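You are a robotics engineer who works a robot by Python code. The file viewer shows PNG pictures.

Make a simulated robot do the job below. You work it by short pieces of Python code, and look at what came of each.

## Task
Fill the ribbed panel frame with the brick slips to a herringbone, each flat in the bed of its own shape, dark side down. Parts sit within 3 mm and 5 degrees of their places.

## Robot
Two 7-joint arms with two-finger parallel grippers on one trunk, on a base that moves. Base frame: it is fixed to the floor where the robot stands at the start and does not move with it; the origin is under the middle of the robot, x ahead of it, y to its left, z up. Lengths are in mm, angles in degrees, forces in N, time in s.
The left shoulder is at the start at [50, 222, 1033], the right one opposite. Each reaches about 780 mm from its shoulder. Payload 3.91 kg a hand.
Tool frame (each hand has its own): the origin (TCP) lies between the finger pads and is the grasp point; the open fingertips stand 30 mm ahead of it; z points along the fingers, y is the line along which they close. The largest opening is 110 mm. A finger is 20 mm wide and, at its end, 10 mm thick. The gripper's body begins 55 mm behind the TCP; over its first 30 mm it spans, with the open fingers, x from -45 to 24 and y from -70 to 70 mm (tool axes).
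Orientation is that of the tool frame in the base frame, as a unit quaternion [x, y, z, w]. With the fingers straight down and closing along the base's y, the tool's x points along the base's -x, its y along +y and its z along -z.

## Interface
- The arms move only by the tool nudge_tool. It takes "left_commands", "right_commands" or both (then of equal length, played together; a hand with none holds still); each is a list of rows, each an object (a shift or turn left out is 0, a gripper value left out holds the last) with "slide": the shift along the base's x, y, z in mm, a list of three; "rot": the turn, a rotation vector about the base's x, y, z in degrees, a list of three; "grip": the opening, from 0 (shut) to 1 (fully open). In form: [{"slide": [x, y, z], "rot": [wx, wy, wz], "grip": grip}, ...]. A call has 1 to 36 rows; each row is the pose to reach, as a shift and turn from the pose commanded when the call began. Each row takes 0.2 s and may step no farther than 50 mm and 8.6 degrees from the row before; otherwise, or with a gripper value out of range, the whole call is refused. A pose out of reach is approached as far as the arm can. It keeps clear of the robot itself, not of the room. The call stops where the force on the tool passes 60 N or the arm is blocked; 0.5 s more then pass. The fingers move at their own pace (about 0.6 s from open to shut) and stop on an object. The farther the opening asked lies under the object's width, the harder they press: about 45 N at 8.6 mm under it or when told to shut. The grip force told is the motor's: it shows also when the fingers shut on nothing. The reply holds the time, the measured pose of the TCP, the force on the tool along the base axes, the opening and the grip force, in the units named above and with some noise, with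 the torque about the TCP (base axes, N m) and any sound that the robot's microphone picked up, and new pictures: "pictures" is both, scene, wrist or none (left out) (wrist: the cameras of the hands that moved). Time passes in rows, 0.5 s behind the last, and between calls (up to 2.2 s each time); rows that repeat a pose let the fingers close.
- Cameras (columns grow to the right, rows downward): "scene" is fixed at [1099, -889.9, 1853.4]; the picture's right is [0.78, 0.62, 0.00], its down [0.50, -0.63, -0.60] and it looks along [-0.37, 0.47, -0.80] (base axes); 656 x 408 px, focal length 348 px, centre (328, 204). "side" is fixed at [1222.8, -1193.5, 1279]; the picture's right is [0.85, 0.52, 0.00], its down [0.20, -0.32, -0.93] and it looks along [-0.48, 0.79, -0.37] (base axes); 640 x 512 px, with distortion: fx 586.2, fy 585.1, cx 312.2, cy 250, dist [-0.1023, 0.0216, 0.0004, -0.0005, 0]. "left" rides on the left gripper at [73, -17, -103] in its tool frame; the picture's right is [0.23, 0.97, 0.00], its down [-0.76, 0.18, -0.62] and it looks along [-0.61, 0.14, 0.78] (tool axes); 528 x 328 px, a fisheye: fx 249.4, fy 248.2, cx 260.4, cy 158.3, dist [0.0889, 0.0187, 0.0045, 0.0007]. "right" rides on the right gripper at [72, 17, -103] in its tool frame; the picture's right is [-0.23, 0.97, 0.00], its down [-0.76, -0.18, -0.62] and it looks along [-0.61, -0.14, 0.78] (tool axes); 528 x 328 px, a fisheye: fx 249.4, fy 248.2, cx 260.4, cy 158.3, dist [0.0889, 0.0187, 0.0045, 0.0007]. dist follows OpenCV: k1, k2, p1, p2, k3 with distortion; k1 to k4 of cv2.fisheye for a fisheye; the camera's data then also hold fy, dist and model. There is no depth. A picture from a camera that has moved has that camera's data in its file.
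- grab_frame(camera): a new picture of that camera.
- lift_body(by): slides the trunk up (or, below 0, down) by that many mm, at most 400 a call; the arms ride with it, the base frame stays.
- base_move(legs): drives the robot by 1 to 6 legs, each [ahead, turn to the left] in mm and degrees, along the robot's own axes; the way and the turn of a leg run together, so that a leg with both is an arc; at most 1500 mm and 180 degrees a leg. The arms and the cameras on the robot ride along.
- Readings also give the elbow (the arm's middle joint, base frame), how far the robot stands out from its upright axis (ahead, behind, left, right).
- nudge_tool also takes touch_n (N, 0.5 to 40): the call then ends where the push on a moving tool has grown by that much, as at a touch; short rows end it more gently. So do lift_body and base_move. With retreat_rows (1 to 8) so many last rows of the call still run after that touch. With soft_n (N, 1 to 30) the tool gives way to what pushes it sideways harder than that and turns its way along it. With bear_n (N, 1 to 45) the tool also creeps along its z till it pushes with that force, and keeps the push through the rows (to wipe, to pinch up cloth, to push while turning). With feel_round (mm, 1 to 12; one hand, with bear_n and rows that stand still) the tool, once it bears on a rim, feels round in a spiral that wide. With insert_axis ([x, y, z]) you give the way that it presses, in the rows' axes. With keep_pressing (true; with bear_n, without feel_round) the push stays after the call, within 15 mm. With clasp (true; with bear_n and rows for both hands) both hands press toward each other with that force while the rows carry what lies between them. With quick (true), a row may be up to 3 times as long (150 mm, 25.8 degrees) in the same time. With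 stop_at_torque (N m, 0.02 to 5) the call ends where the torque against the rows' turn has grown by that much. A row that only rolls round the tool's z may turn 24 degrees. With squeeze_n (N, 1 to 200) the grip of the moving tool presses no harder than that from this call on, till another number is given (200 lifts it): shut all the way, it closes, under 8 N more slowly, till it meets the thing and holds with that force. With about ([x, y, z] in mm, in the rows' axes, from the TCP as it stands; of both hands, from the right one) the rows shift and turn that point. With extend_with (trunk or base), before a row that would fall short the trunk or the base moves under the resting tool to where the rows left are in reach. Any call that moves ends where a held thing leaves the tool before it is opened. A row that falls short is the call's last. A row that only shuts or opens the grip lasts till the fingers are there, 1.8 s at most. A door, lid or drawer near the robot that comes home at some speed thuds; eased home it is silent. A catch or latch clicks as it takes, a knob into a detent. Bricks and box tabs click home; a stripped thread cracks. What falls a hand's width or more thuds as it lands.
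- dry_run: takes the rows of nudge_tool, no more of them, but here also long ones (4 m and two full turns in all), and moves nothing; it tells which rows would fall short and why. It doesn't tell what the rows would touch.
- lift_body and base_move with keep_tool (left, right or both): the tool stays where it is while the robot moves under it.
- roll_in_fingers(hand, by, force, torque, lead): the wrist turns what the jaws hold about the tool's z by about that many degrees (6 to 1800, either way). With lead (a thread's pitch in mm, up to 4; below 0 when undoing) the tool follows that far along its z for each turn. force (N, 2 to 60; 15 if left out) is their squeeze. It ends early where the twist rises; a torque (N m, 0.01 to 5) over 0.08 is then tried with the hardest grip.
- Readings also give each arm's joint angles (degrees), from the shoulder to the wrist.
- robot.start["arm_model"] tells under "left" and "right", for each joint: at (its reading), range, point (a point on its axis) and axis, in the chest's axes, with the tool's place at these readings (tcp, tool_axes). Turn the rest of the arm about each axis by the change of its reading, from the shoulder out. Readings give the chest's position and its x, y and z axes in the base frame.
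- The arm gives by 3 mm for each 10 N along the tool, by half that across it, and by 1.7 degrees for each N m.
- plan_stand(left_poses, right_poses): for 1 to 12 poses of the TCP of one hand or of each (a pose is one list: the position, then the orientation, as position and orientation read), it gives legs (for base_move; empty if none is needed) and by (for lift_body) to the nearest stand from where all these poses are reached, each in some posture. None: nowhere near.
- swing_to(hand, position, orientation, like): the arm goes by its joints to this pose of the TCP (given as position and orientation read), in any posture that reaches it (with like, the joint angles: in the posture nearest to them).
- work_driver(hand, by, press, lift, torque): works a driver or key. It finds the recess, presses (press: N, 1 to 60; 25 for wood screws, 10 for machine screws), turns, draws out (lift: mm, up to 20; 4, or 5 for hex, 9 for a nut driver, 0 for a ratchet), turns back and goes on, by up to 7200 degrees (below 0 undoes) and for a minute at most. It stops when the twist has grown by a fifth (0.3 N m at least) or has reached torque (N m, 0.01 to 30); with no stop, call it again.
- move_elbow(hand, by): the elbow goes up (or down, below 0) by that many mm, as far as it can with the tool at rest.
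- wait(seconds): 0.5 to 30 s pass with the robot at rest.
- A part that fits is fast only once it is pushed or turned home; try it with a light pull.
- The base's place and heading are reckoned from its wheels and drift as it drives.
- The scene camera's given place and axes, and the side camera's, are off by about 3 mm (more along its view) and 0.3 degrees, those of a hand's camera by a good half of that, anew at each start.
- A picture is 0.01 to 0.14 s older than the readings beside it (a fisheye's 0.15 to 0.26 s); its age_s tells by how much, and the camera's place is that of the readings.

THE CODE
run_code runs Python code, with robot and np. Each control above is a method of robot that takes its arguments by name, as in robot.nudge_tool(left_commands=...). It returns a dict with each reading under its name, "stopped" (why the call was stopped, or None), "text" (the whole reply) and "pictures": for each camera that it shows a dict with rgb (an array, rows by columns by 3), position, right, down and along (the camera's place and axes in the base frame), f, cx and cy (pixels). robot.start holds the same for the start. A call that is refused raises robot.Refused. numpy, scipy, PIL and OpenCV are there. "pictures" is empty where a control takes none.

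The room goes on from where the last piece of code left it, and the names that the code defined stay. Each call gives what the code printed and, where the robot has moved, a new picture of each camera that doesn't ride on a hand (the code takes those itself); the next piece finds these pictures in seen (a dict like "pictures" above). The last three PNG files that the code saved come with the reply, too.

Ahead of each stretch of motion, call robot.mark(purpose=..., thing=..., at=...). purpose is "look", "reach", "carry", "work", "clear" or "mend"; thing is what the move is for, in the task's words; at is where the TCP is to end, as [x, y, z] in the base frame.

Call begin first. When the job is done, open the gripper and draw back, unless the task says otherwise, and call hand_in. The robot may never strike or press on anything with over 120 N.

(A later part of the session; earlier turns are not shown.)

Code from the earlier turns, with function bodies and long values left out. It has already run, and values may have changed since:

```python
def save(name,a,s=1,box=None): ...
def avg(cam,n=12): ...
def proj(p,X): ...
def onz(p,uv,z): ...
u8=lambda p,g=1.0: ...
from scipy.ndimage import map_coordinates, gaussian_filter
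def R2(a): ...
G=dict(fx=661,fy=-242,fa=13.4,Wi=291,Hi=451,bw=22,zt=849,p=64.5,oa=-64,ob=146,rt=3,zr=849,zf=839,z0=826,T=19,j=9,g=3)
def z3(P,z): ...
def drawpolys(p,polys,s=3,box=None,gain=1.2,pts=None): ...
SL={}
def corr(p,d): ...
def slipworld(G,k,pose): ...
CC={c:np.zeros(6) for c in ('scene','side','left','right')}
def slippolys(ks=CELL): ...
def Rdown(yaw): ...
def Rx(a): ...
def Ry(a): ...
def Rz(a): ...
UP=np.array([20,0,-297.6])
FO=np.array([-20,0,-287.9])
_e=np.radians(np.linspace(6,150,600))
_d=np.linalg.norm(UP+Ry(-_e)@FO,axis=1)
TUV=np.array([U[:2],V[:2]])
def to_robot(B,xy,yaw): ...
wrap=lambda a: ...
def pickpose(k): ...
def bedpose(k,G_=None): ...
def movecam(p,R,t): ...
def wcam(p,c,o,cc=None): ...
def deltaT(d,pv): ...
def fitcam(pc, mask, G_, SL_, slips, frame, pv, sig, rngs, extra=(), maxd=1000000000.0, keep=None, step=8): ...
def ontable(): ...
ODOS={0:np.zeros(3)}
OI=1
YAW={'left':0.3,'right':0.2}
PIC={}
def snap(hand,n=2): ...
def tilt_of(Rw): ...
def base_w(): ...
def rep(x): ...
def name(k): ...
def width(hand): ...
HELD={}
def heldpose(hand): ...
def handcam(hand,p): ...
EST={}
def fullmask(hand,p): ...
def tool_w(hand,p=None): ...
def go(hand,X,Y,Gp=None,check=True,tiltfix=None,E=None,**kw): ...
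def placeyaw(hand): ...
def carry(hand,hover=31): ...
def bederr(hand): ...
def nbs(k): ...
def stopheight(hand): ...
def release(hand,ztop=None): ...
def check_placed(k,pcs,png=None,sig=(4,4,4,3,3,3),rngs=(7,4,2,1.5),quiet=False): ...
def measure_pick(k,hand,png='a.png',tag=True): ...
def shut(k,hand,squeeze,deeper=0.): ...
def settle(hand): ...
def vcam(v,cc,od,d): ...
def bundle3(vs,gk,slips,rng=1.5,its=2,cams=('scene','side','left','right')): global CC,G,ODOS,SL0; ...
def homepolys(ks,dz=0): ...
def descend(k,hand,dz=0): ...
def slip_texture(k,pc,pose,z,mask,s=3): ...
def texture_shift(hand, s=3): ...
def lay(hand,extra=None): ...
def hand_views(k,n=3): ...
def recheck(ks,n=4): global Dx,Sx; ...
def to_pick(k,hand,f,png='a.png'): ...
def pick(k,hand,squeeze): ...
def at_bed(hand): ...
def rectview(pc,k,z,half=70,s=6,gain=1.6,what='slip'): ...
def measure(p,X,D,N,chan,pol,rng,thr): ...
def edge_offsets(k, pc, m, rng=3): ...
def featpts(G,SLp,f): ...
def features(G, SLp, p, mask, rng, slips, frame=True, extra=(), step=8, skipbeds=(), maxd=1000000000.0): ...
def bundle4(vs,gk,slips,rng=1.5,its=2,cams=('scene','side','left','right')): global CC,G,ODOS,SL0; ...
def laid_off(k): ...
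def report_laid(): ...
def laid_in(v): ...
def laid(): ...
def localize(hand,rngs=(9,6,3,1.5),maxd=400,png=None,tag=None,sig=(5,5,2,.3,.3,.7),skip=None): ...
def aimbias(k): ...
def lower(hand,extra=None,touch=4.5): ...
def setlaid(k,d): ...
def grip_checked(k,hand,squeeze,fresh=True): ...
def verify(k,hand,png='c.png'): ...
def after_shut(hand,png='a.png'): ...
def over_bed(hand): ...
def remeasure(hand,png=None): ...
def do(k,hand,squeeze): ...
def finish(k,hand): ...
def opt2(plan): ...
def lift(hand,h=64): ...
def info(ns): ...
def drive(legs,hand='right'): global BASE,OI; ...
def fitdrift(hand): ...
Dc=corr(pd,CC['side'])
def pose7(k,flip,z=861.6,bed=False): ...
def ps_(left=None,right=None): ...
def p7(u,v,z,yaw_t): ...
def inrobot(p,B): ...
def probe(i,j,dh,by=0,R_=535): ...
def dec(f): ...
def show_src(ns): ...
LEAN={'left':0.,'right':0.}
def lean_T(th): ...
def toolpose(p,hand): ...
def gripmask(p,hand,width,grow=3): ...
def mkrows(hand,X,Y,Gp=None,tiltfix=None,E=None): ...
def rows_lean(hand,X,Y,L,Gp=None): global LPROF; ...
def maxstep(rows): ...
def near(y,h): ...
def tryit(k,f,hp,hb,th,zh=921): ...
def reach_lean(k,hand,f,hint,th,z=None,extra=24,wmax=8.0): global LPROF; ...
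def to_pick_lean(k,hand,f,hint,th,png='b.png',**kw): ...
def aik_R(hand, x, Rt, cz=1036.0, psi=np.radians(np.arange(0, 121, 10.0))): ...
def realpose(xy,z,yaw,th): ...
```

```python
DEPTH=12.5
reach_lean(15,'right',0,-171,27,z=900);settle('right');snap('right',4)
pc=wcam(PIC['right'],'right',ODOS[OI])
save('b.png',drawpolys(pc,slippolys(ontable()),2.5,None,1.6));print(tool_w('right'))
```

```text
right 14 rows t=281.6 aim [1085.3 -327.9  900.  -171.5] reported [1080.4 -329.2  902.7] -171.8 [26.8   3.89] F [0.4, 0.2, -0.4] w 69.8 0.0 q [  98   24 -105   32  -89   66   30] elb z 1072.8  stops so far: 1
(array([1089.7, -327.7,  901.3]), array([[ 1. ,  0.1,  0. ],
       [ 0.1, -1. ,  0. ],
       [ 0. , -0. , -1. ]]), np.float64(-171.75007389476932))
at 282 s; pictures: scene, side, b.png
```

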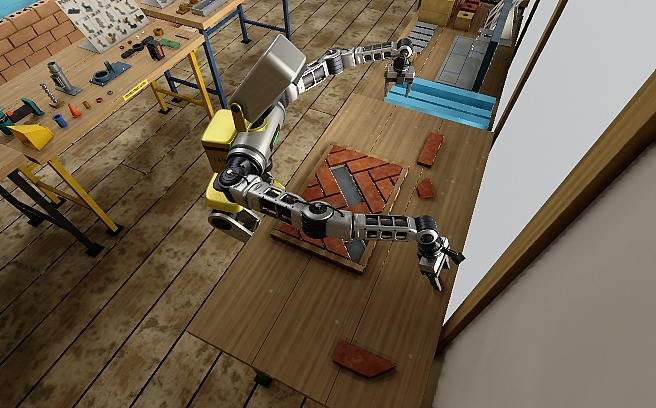

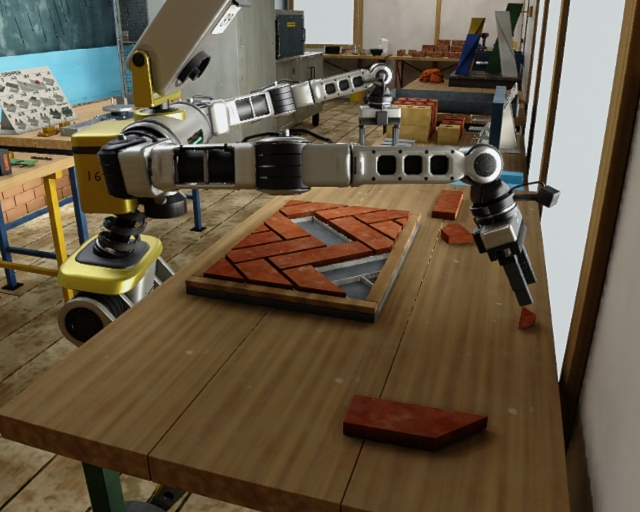

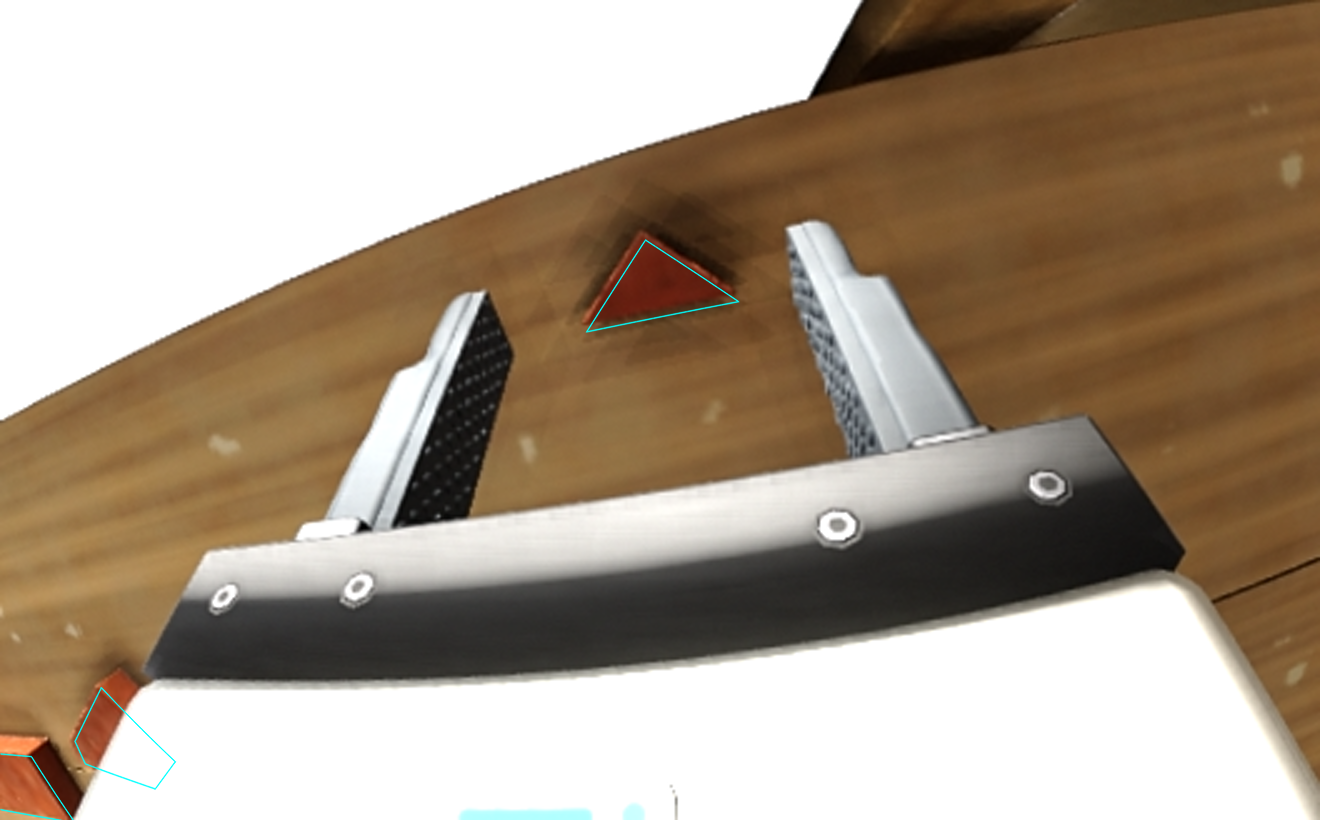

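```python
snap('right',12)
def loc15(png='b.png',sig=(5,5,1.2,.15,.15,3)):
    hand='right';p=PIC[hand];m=fullmask(hand,p);pc=wcam(p,hand,ODOS[OI]);pv=np.r_[pickpose(15)[0],839.4]
    d,sd,fs,med=fitcam(pc,m,G,SL,[15],False,pv,sig,(7,5,3,1.5),step=3)
    print('d',np.round(d,2).tolist(),'sd',np.round(sd,2).tolist(),'med',round(med,2),np.bincount(np.concatenate([f['I'] for f in fs])))
    pc2=movecam(pc,*deltaT(d,pv));c=proj(pc2,np.r_[SL[15][:2],839.4]).astype(int)
    save(png,drawpolys(pc2,slippolys([15]),9,(c[0]-70,c[1]-45,c[0]+70,c[1]+45),1.8,np.vstack([f['q'] for f in fs])))
    save('a.png',u8(p,1.8),9,box=(c[0]-70,c[1]-45,c[0]+70,c[1]+45))
    return d,pv,pc2
d,pv,pc2=loc15()
```

```text
d [-2.44, -0.24, -0.37, -0.0, 0.0, -0.42] sd [0.11, 0.21, 0.97, 0.15, 0.15, 0.46] med 0.17 [15 23 16]
at 282 s; pictures: b.png, a.png
```

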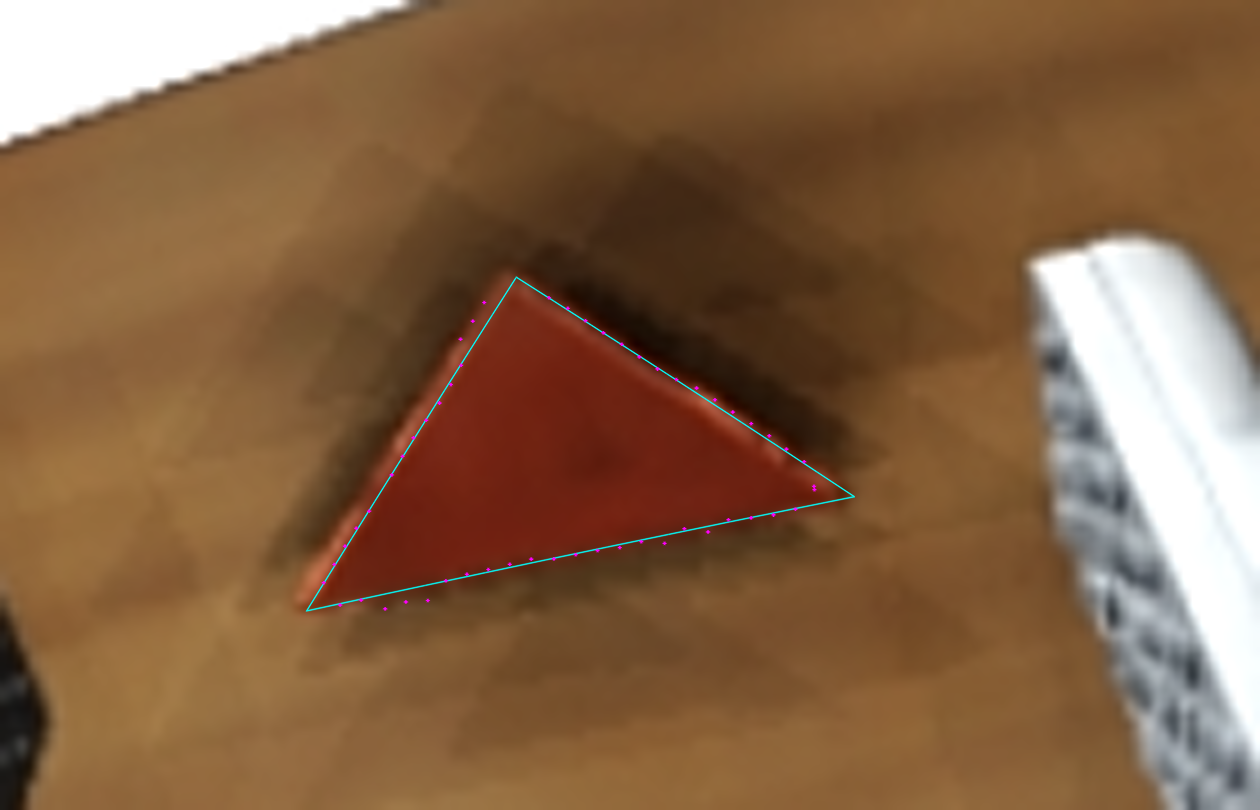

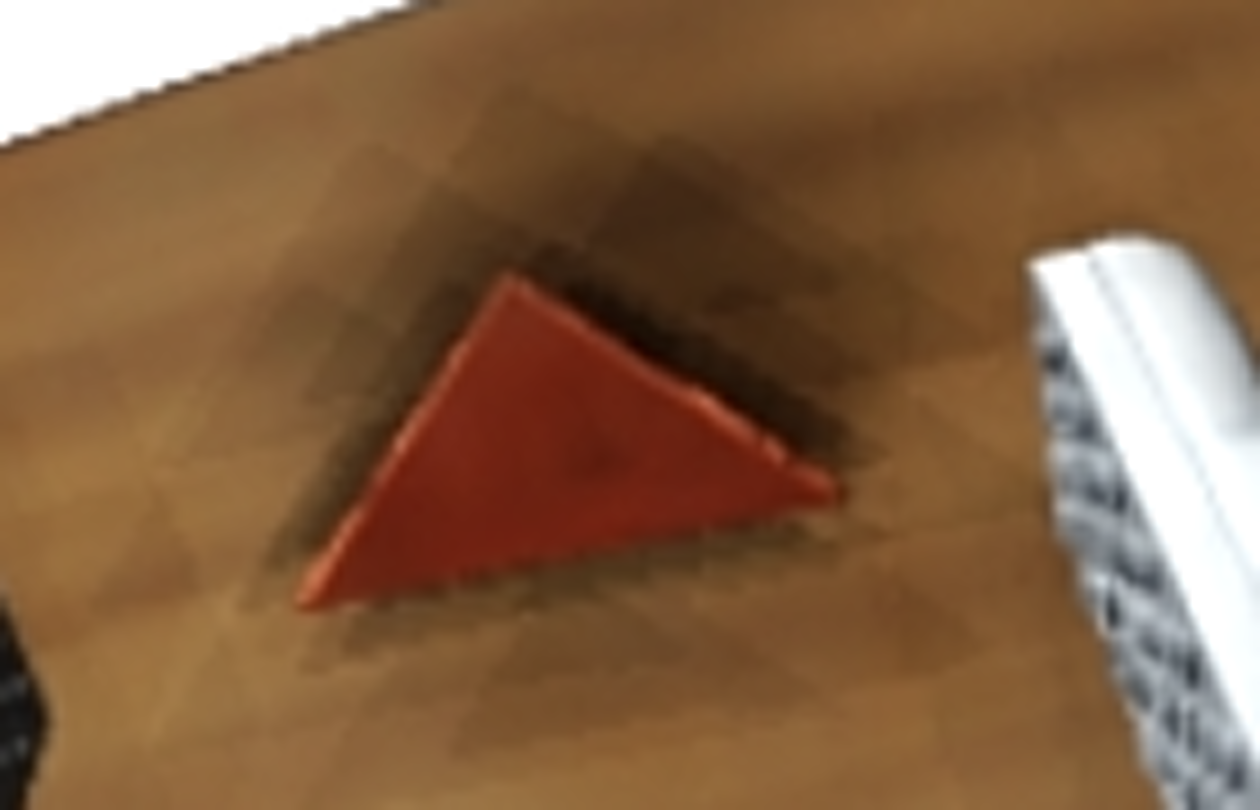

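```python
from scipy.optimize import least_squares
def silfit(pc,P3,mask,pv,sig,rngs=(5,3,2),png=None,edges=(0,1,2)):
    # P3: top face corners (3D); returns the camera's delta about pv
    rgb=np.float32(pc['rgb']);red=rgb[...,0]-1.6*rgb[...,1];d=np.zeros(6);sig=np.array(sig,float)
    X=np.concatenate([P3[i]+np.linspace(.1,.9,17)[:,None]*(P3[(i+1)%len(P3)]-P3[i]) for i in edges]);Dd=np.concatenate([np.tile(P3[(i+1)%len(P3)]-P3[i],(17,1)) for i in edges]);I=np.repeat(edges,17)
    for rng in rngs:
        c=movecam(pc,*deltaT(d,pv));uv=proj(c,X);t=proj(c,X+.01*Dd)-uv;t/=np.linalg.norm(t,axis=1)[:,None];n=np.c_[t[:,1],-t[:,0]]
        n*=np.sign(((uv-proj(c,P3.mean(0)))*n).sum(1))[:,None];s=np.arange(-rng-2,rng+2.01,.25);q=[];ok=[]
        for a,b,tt in zip(uv,n,t):
            Q=a+s[:,None,None]*b+np.array([-1,0,1.])[None,:,None]*tt;v=map_coordinates(red,[Q[...,1],Q[...,0]],order=1).mean(1)
            hi,lo=np.median(v[:6]),np.median(v[-5:]);lev=(hi+lo)/2;j=np.where((v[:-1]>=lev)&(v[1:]<lev))[0]
            good=len(j)>0 and hi-lo>12 and not mask[np.clip(Q[:,1,1].astype(int),0,327),np.clip(Q[:,1,0].astype(int),0,527)].any()
            ok.append(good);j=j[-1] if len(j) else 0;q.append(a+b*(s[j]+.25*(v[j]-lev)/(v[j]-v[j+1]+1e-9)))
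        ok=np.array(ok);q=np.array(q)
        f=lambda x:np.r_[((proj(movecam(pc,*deltaT(x*sig,pv)),X[ok])-q[ok])*n[ok]).sum(1)/.5,x]
        r=least_squares(f,d/sig,loss='soft_l1');d=r.x*sig
    res=f(r.x)[:-6]*.5;c=movecam(pc,*deltaT(d,pv))
    print('  outline fit',np.round(d,2).tolist(),'n',np.bincount(I[ok],minlength=3),'edge offsets px',[round(float(np.median(-res[I[ok]==i])),2) if (I[ok]==i).any() else None for i in edges])
    if png: m=proj(c,P3.mean(0)).astype(int);save(png,drawpolys(c,[(P3,(0,255,255))],7,(m[0]-90,max(0,m[1]-55),m[0]+90,m[1]+55),1.6,q[ok]))
    return d,c
def loc15(png='b.png',sig=(5,5,1.2,.15,.15,3)):
    hand='right';p=PIC[hand];pc=wcam(p,hand,ODOS[OI]);pv=np.r_[pickpose(15)[0],839.4]
    d,c=silfit(pc,z3(slipworld(G,15,SL[15]),G['z0']+G['T']),gripmask(p,hand,width(hand),1),pv,sig,(7,4,2,2),png)
    EST[hand]=dict(p=p,T=deltaT(d,pv),d=d,sd=np.ones(6),med=0,n=50);x,Rw,y=tool_w(hand);YAW[hand]=y;xy,a=pickpose(15)
    print('  hand at',x,round(y,2),'tilt',tilt_of(Rw).round(2).tolist(),'| slip in hand frame',((xy-x[:2])@R2(y)).round(2).tolist(),round(wrap(a-y),2),'depth',round(G['z0']+G['T']+30-x[2],2))
    return d
loc15();loc15('a.png',(5,5,5,.15,.15,3));loc15()
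```

```text
outline fit [-2.66, 0.16, -8.04, -0.0, 0.0, -0.24] n [17 17 17] edge offsets px [-0.02, 0.09, 0.11]
  hand at [1087.1 -327.5  893.3] -171.99 tilt [0.11, 0.16] | slip in hand frame [1.83, 0.14] 0.46 depth -23.84
  outline fit [-2.65, 0.21, -8.6, -0.0, -0.0, -0.21] n [17 17 17] edge offsets px [-0.05, 0.03, 0.03]
  hand at [1087.1 -327.5  892.7] -171.96 tilt [0.11, 0.16] | slip in hand frame [1.84, 0.18] 0.43 depth -23.28
  outline fit [-2.66, 0.16, -8.04, -0.0, 0.0, -0.24] n [17 17 17] edge offsets px [-0.02, 0.09, 0.11]
  hand at [1087.1 -327.5  893.3] -171.99 tilt [0.11, 0.16] | slip in hand frame [1.83, 0.14] 0.46 depth -23.84
at 282 s; pictures: a.png, b.png
```

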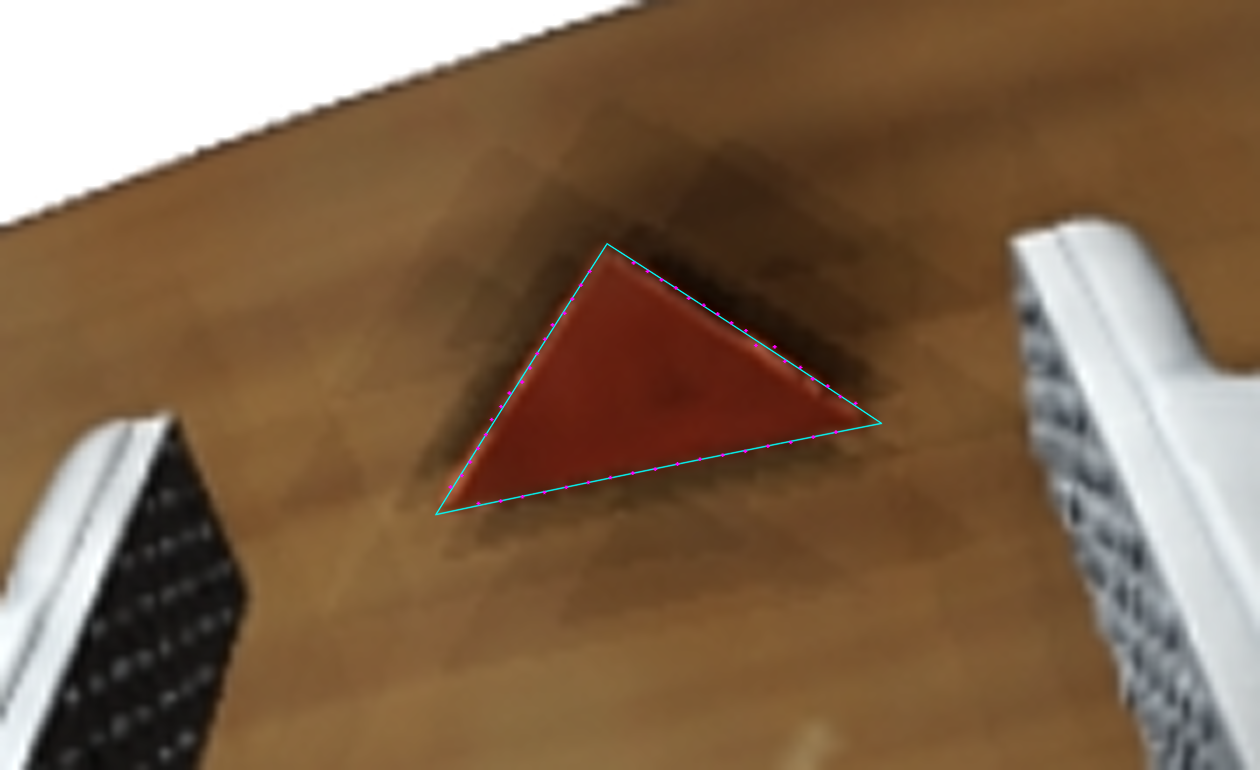

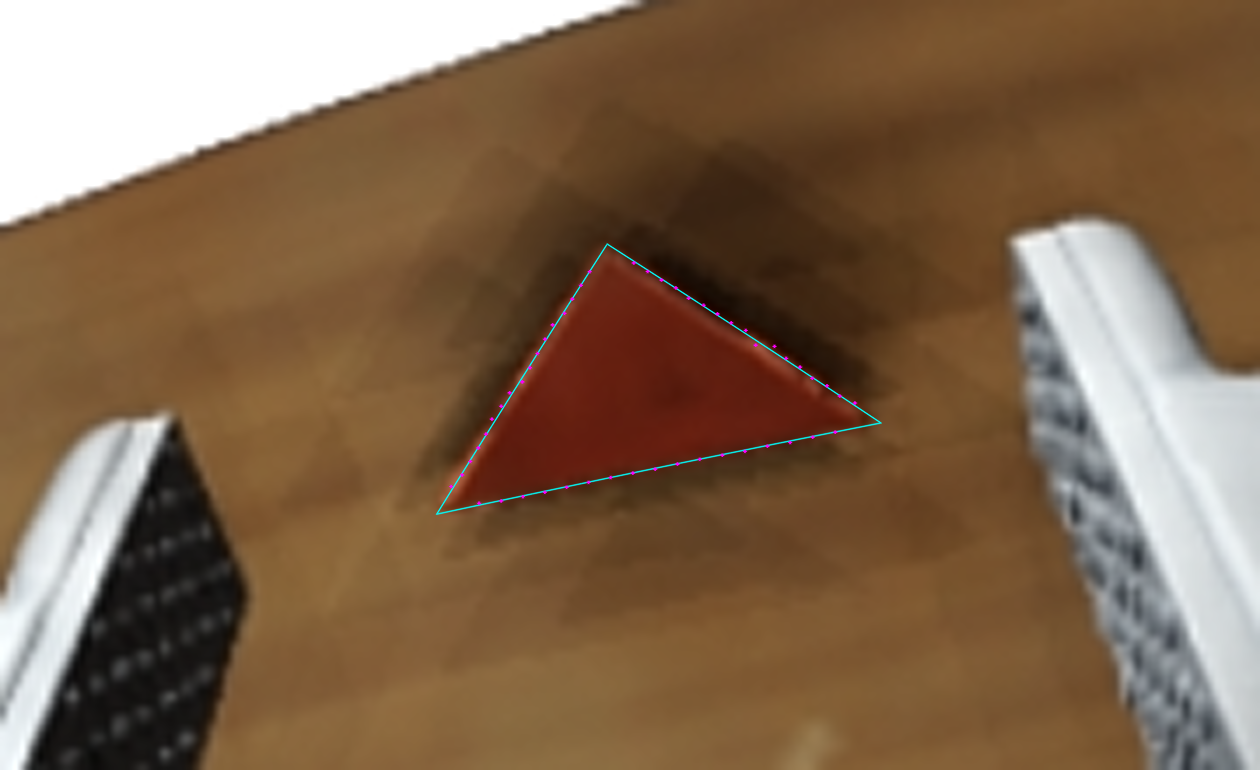

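```python
def silfit(pc,P3,mask,pv,sig,rngs=(5,3,2),png=None,edges=(0,1,2)):
    rgb=np.float32(pc['rgb']);red=rgb[...,0]-1.6*rgb[...,1];d=np.zeros(6);sig=np.array(sig,float);bias=.5
    X=np.concatenate([P3[i]+np.linspace(.1,.9,17)[:,None]*(P3[(i+1)%len(P3)]-P3[i]) for i in edges]);Dd=np.concatenate([np.tile(P3[(i+1)%len(P3)]-P3[i],(17,1)) for i in edges]);I=np.repeat(edges,17)
    for rng in rngs:
        c=movecam(pc,*deltaT(d,pv));uv=proj(c,X);t=proj(c,X+.01*Dd)-uv;t/=np.linalg.norm(t,axis=1)[:,None];n=np.c_[t[:,1],-t[:,0]]
        n*=np.sign(((uv-proj(c,P3.mean(0)))*n).sum(1))[:,None];s=np.arange(-rng-2,rng+2.01,.25);q=[];ok=[]
        for a,b,tt in zip(uv,n,t):
            Q=a+s[:,None,None]*b+np.array([-1,0,1.])[None,:,None]*tt;v=map_coordinates(red,[Q[...,1],Q[...,0]],order=1).mean(1)
            hi,lo=np.median(v[:6]),np.median(v[-5:]);lev=(hi+lo)/2;j=np.where((v[:-1]>=lev)&(v[1:]<lev))[0]
            good=len(j)>0 and hi-lo>12 and not mask[np.clip(Q[:,1,1].astype(int),0,327),np.clip(Q[:,1,0].astype(int),0,527)].any()
            ok.append(good);j=j[-1] if len(j) else 0;q.append(a+b*(s[j]+.25*(v[j]-lev)/(v[j]-v[j+1]+1e-9)))
        ok=np.array(ok);q=np.array(q)
        f=lambda x:np.r_[(((proj(movecam(pc,*deltaT(x[:6]*sig,pv)),X[ok])-q[ok])*n[ok]).sum(1)+.5+x[6])/.5,x]
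        r=least_squares(f,np.r_[d/sig,bias-.5],loss='soft_l1');d=r.x[:6]*sig;bias=.5+r.x[6]
    res=f(r.x)[:-7]*.5;c=movecam(pc,*deltaT(d,pv))
    print('  outline fit',np.round(d,2).tolist(),'n',np.bincount(I[ok],minlength=3),'bias px',round(bias,2),'rms',round(float(np.sqrt(np.mean(res**2))),2))
    if png: m=proj(c,P3.mean(0)).astype(int);save(png,drawpolys(c,[(P3,(0,255,255))],7,(m[0]-90,max(0,m[1]-55),m[0]+90,m[1]+55),1.6,q[ok]))
    return d,c
loc15(None,(5,5,.3,.15,.15,3))
robot.mark(purpose='reach',thing=name(15),at=rep(np.r_[pickpose(15)[0],G['z0']+G['T']+30-DEPTH]))
descend(15,'right');snap('right',8);loc15('b.png',(5,5,.3,.15,.15,3))
pd=avg('side',8);Dn=corr(pd,CC['side'])
def tippolys(hand):
    x,Rv,y=tool_w(hand);L,o=lean_T(LEAN[hand]);Rt=Rv@L;t=x+Rv@o;h=width(hand)/2;out=[]
    for yy in (h,h+10,-h,-h-10): out.append((np.array([[-10,yy,5],[-10,yy,30],[10,yy,30],[10,yy,5]])@Rt.T+t,(0,255,0)))
    return out
c=proj(Dn,np.r_[SL[15][:2],839.]).astype(int);box=(c[0]-40,c[1]-40,c[0]+30,c[1]+25)
save('a.png',np.hstack([drawpolys(Dn,tippolys('right')+slippolys([15]),9,box,1.8),drawpolys(Dn,[],9,box,1.8)]))
```

```text
outline fit [-2.57, -0.57, -0.0, -0.0, -0.0, -0.36] n [17 17 17] bias px 0.63 rms 0.22
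  hand at [1087.2 -328.3  901.3] -172.11 tilt [0.11, 0.16] | slip in hand frame [1.81, -0.61] 0.58 depth -31.88
  right 6 rows t=283.5 aim [1085.3 -327.9  856.9 -171.5] reported [1087.9 -327.8  856.8] -171.2 [0.1  0.08] F [0.4, -0.1, -0.4] w 69.8 0.0 q [  94   25 -106   35  -91   61   32] elb z 1051.3  stops so far: 1
  outline fit [-2.52, -0.25, -0.0, -0.0, -0.0, -0.26] n [17 17 17] bias px 0.9 rms 0.25
  hand at [1085.3 -328.1  856.8] -171.42 tilt [0.11, 0.08] | slip in hand frame [0.02, -0.19] -0.11 depth 12.65
at 284 s; pictures: scene, side, b.png, a.png
```

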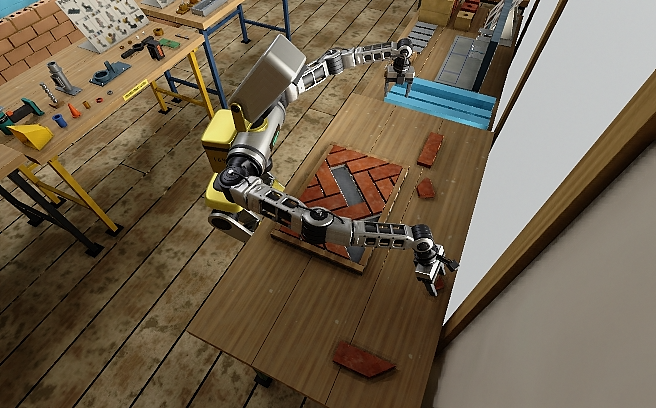

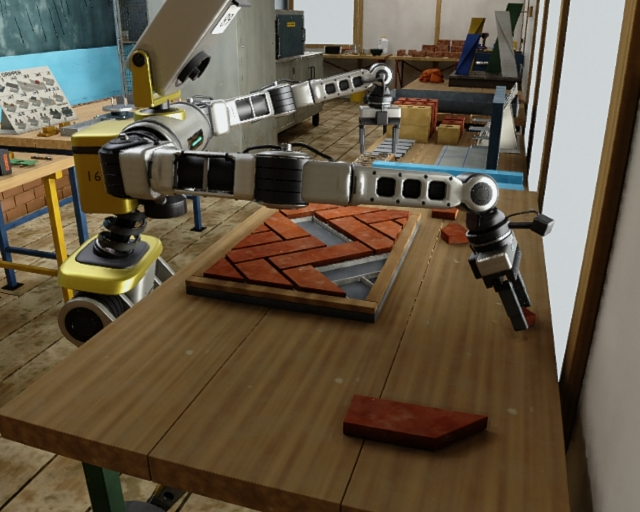

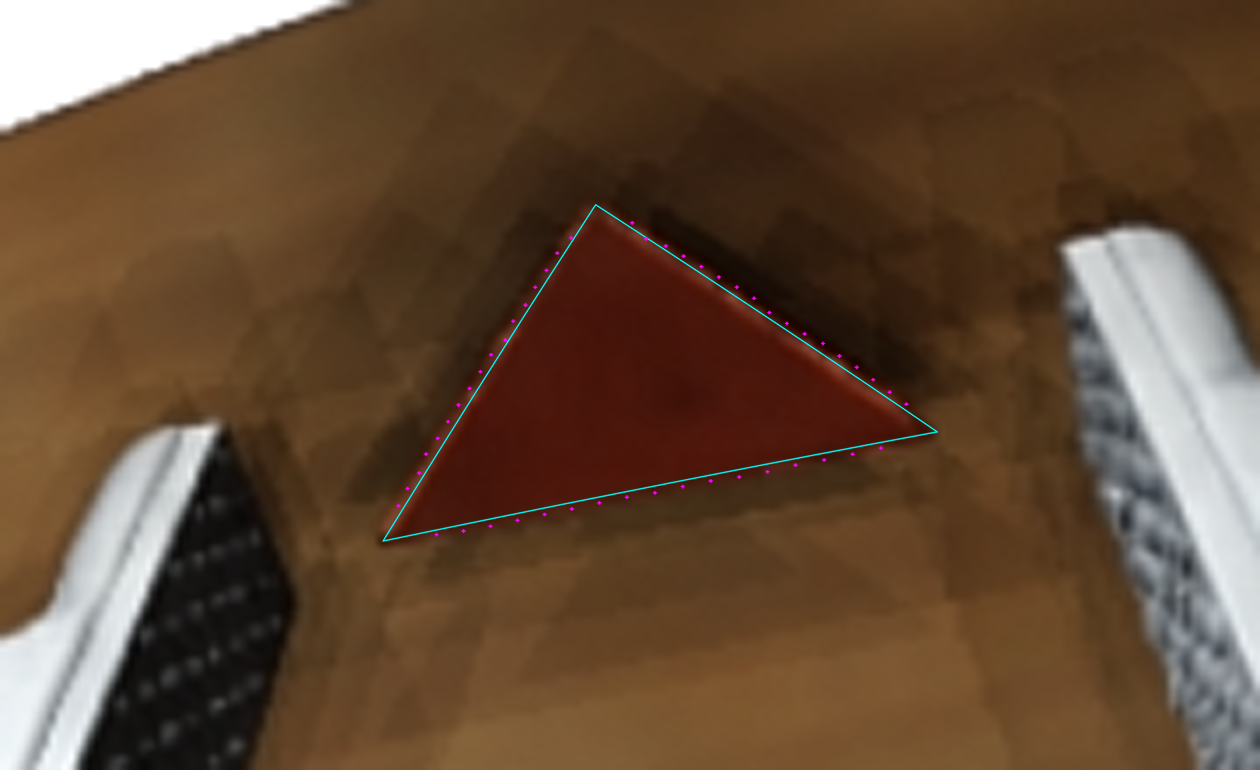

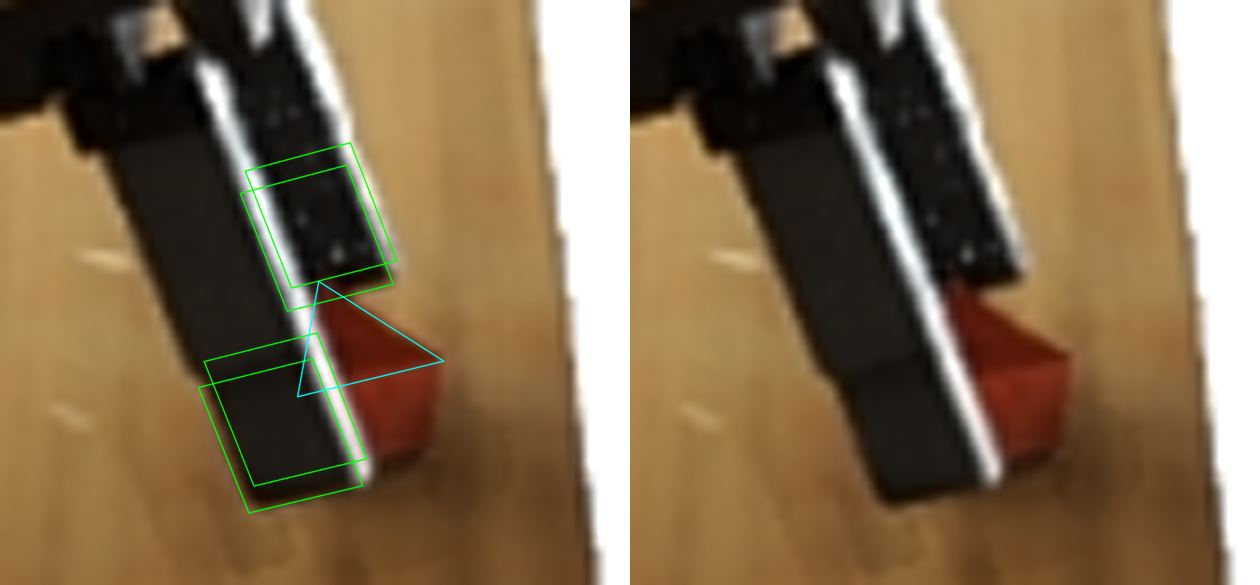

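```python
shut(15,'right',4);snap('right',8)
def held15(png='b.png',sig=(2,2,.2,.3,.3,3),edges=(0,1,2)):
    hand='right';H=HELD[hand];p=PIC[hand];pc=handcam(hand,p);pv=H['d'][:3].copy()
    P3=z3(slipworld(G,15,heldpose(hand)),H['d'][2])
    d,c=silfit(pc,P3,gripmask(p,hand,width(hand)+1,0),pv,sig,(4,2,2),png,edges)
    H['d']=np.r_[H['d'][:3]-d[:3],-d[3:5],H['d'][5]-d[5]];print('  in hand',H['d'].round(2).tolist())
held15()
pd=avg('side',8);Dn=corr(pd,CC['side'])
save('a.png',np.hstack([drawpolys(Dn,slippolys([15]),9,box,1.8),drawpolys(Dn,[],9,box,1.8)]))
```

```text
shut t=285.5 w 47.3 of 46.9 5.9 F [0.5, -0.4, 0.2] [0.0, -0.02, 0.01] predicted in hand [  0.06   0.   -17.35   0.    -0.12   0.  ] 
  outline fit [0.17, -0.17, -0.0, 0.03, 0.02, 0.09] n [13 16 17] bias px 1.08 rms 0.29
  in hand [-0.12, 0.17, -17.35, -0.03, -0.02, -0.09]
at 286 s; pictures: scene, side, b.png, a.png
```

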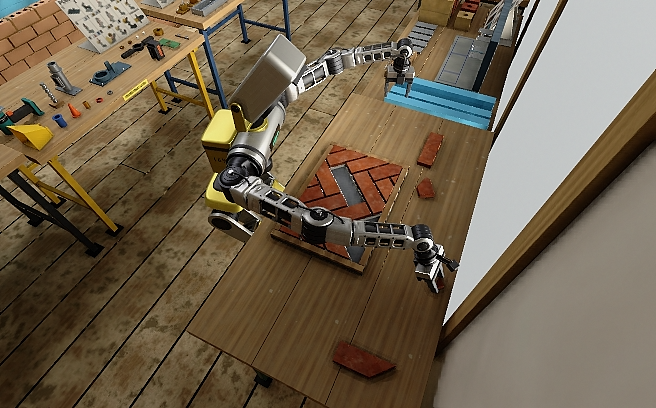

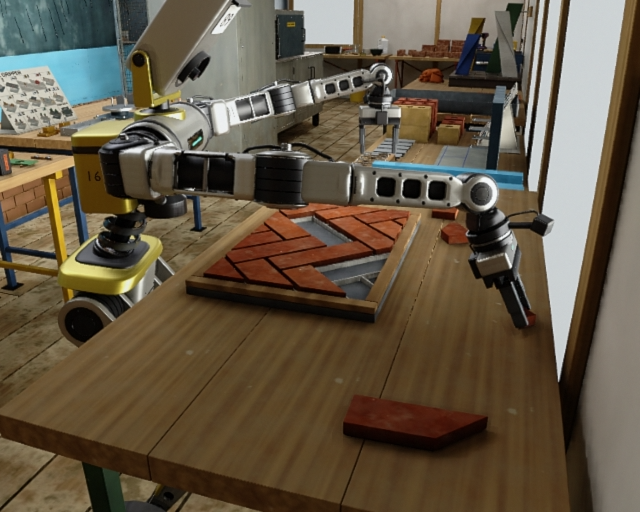

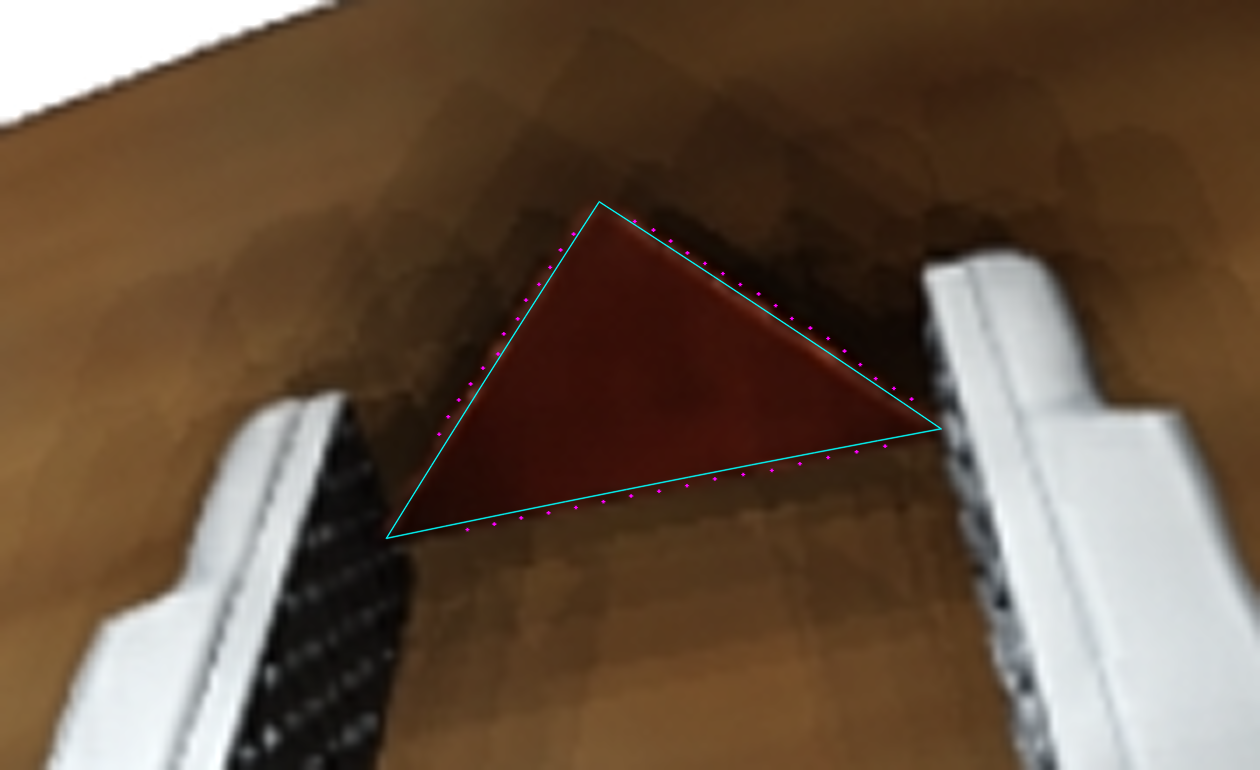

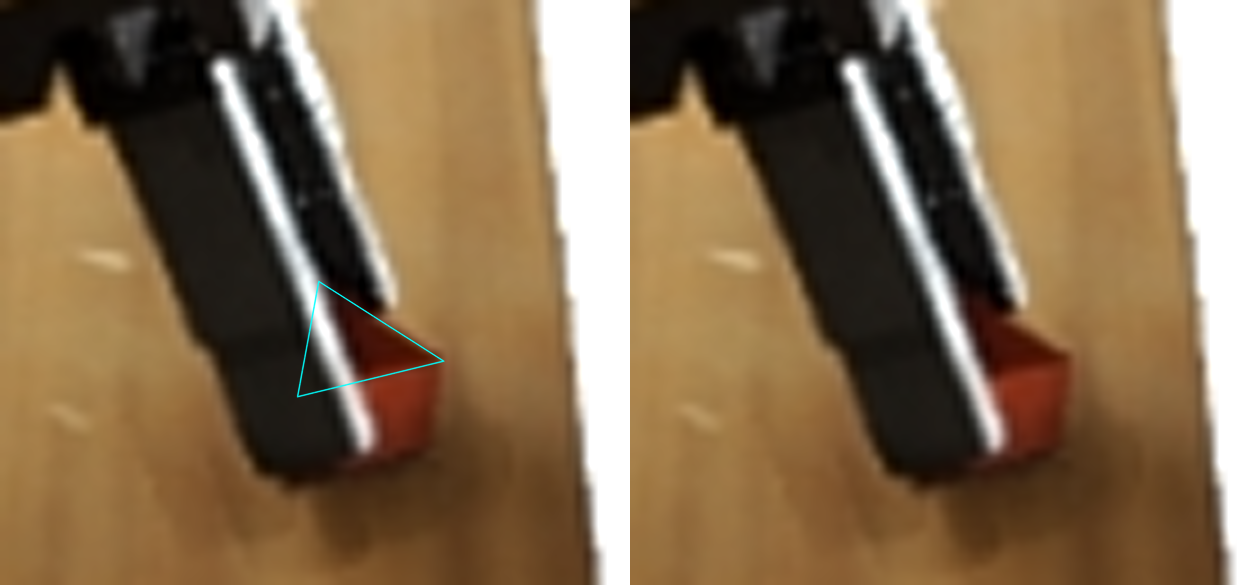

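```python
HELD['right']['d0']=HELD['right']['d'].copy();P15=PIC['right']
d=loc15.__globals__['EST'].pop('right',None)
x0,_,y0=tool_w('right');xb=bedpose(15)[0];dirn=(xb-x0[:2])/np.linalg.norm(xb-x0[:2])
robot.mark(purpose='carry',thing=name(15),at=rep(np.r_[xb,878]))
u=np.array([0,.08,.3,.6,.85,.97,1]);zz=np.array([2,5,6,6.5,7,7,7.])
go('right',np.c_[x0[:2]+u[:,None]*dirn*95,x0[2]+zz],np.full(7,y0));snap('right',8);held15()
pd=avg('side',8);Dn=corr(pd,CC['side'])
def held3(hand):
    H=HELD[hand];x,Rw,y=tool_w(hand);M=Rw@Rdown(0).T;P=z3(slipworld(G,H['k'],heldpose(hand)),H['d'][2]);return [(P@M.T+x,(0,255,255)),((P-[0,0,G['T']])@M.T+x,(0,255,0))]
pl=[(P-[2.5,0.3,0],c) for P,c in held3('right')];c=proj(Dn,pl[0][0].mean(0)).astype(int);box=(c[0]-40,c[1]-40,c[0]+30,c[1]+25)
save('a.png',np.hstack([drawpolys(Dn,pl,9,box,1.8),drawpolys(Dn,[],9,box,1.8)]))
```

```text
right 7 rows t=287.3 aim [ 992.7 -330.8  863.7 -171.1] reported [ 993.  -331.8  863.4] -171.2 [0.1  0.15] F [-0.1, 1.0, -0.9] w 47.3 5.9 q [ 104   41 -113   78 -101   63   60] elb z 1083.5  stops so far: 1
  outline fit [-0.13, 0.54, -0.0, 0.01, 0.0, 0.13] n [12 15 17] bias px 0.85 rms 0.35
  in hand [0.02, -0.37, -17.35, -0.01, -0.0, -0.21]
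at 287 s; pictures: scene, side, b.png, a.png
```

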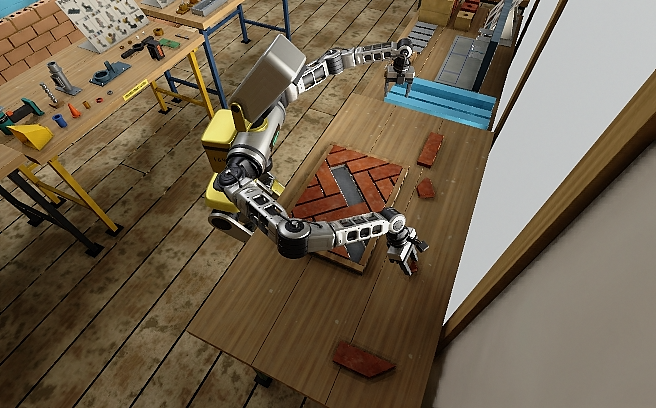

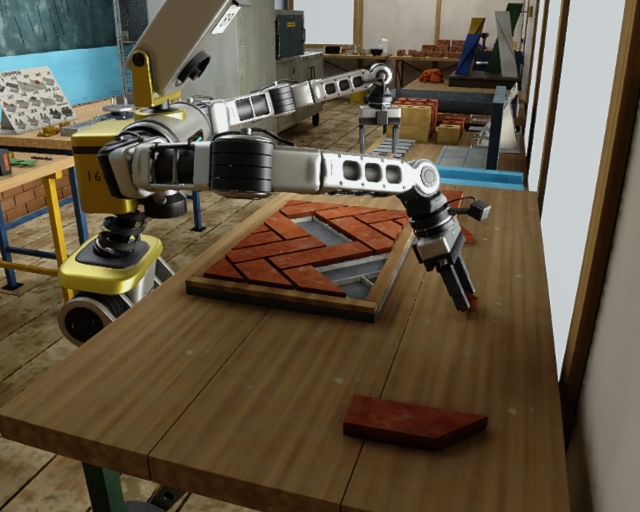

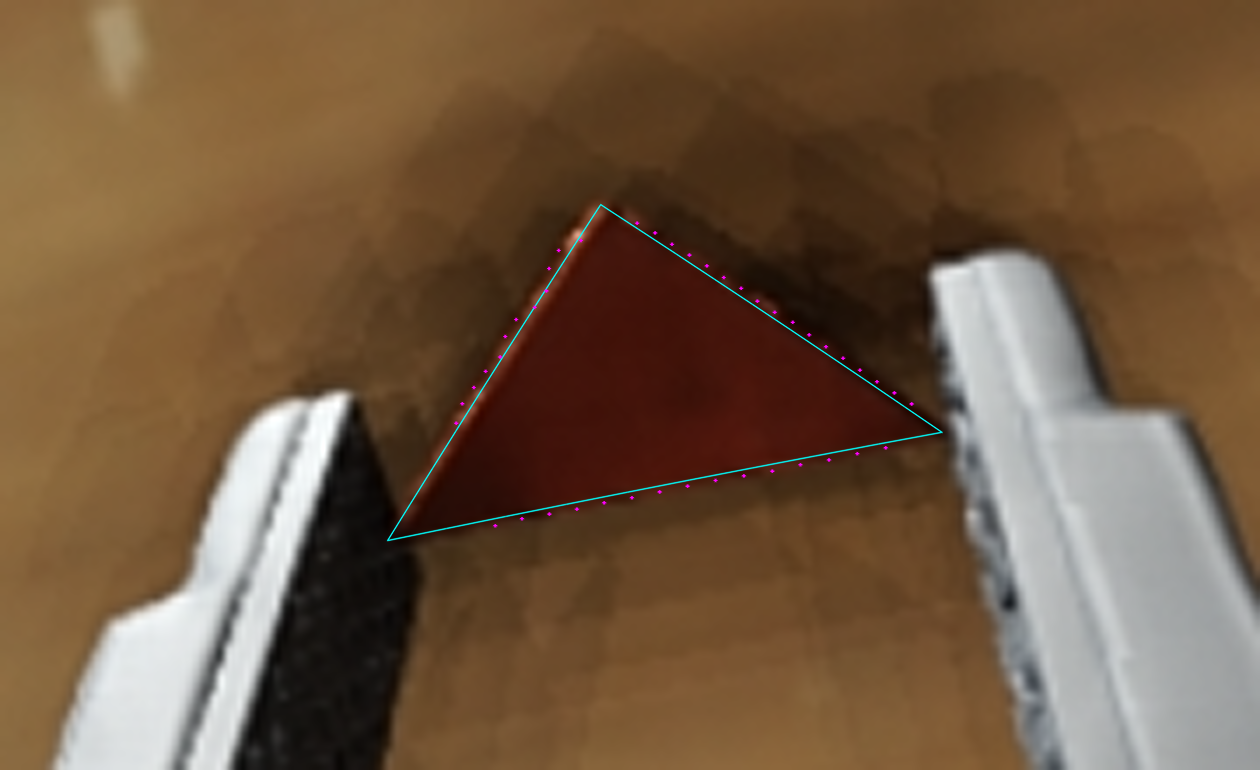

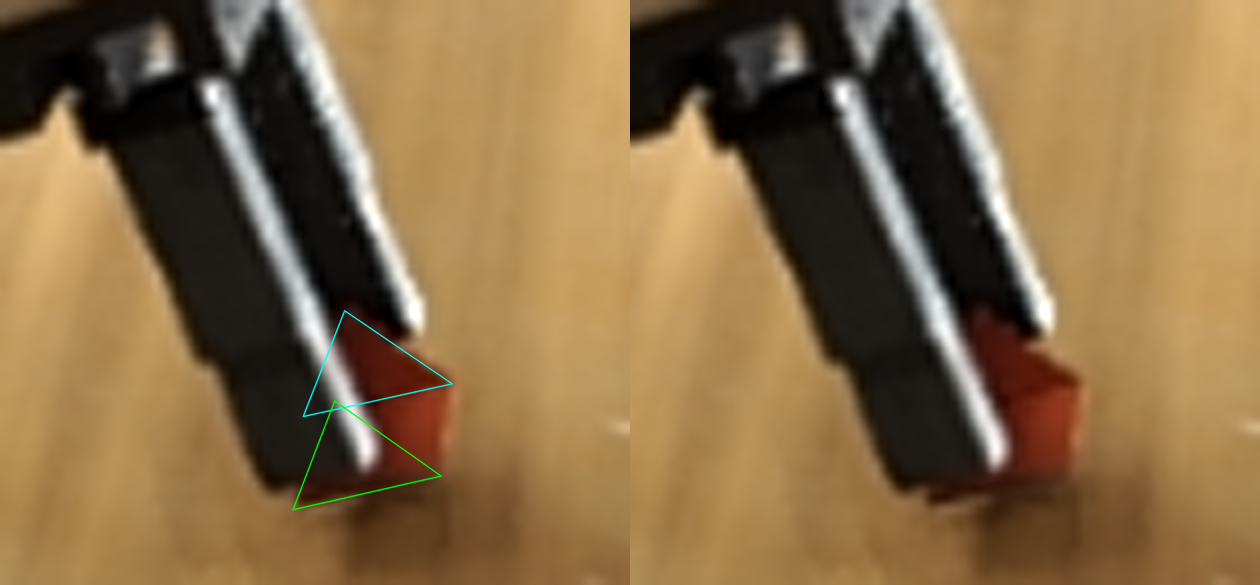

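```python
print(placeyaw('right'));assert abs(placeyaw('right')-13.4)<2
carry('right',hover=27);settle('right');snap('right',8);held15();localize('right',png='a.png',tag=('bed',15));print(bederr('right'),stopheight('right'))
```

```text
13.420662256438902
  right 33 rows t=294.3 aim [ 832.3 -336.1  900.2   13.4] reported [ 830.9 -337.1  900.1] 13.4 [ 0.08 -0.07] F [-0.8, -0.6, -0.6] w 47.3 6.2 q [  99   34 -100   64  -62  108 -133] elb z 1071.8  stops so far: 1
  outline fit [-0.34, -0.43, -0.0, -0.02, -0.01, 0.33] n [13 16 17] bias px 1.02 rms 0.29
  in hand [0.36, 0.06, -17.35, 0.02, 0.01, -0.54]
  seen at [ 829.5 -336.4  899.2] 13.36 tilt [0.06 0.07] | vs reported [-1.37  0.89 -0.82  0.16  0.02 -0.02] sd [0.08 0.1  0.15 0.04] n 262 med 0.14
(array([-2.5,  0.2, 25.9]), np.float64(-0.3945853161070829), array([-0. , -0.1])) 4.006083203046444
at 295 s; pictures: scene, side, b.png, a.png
```

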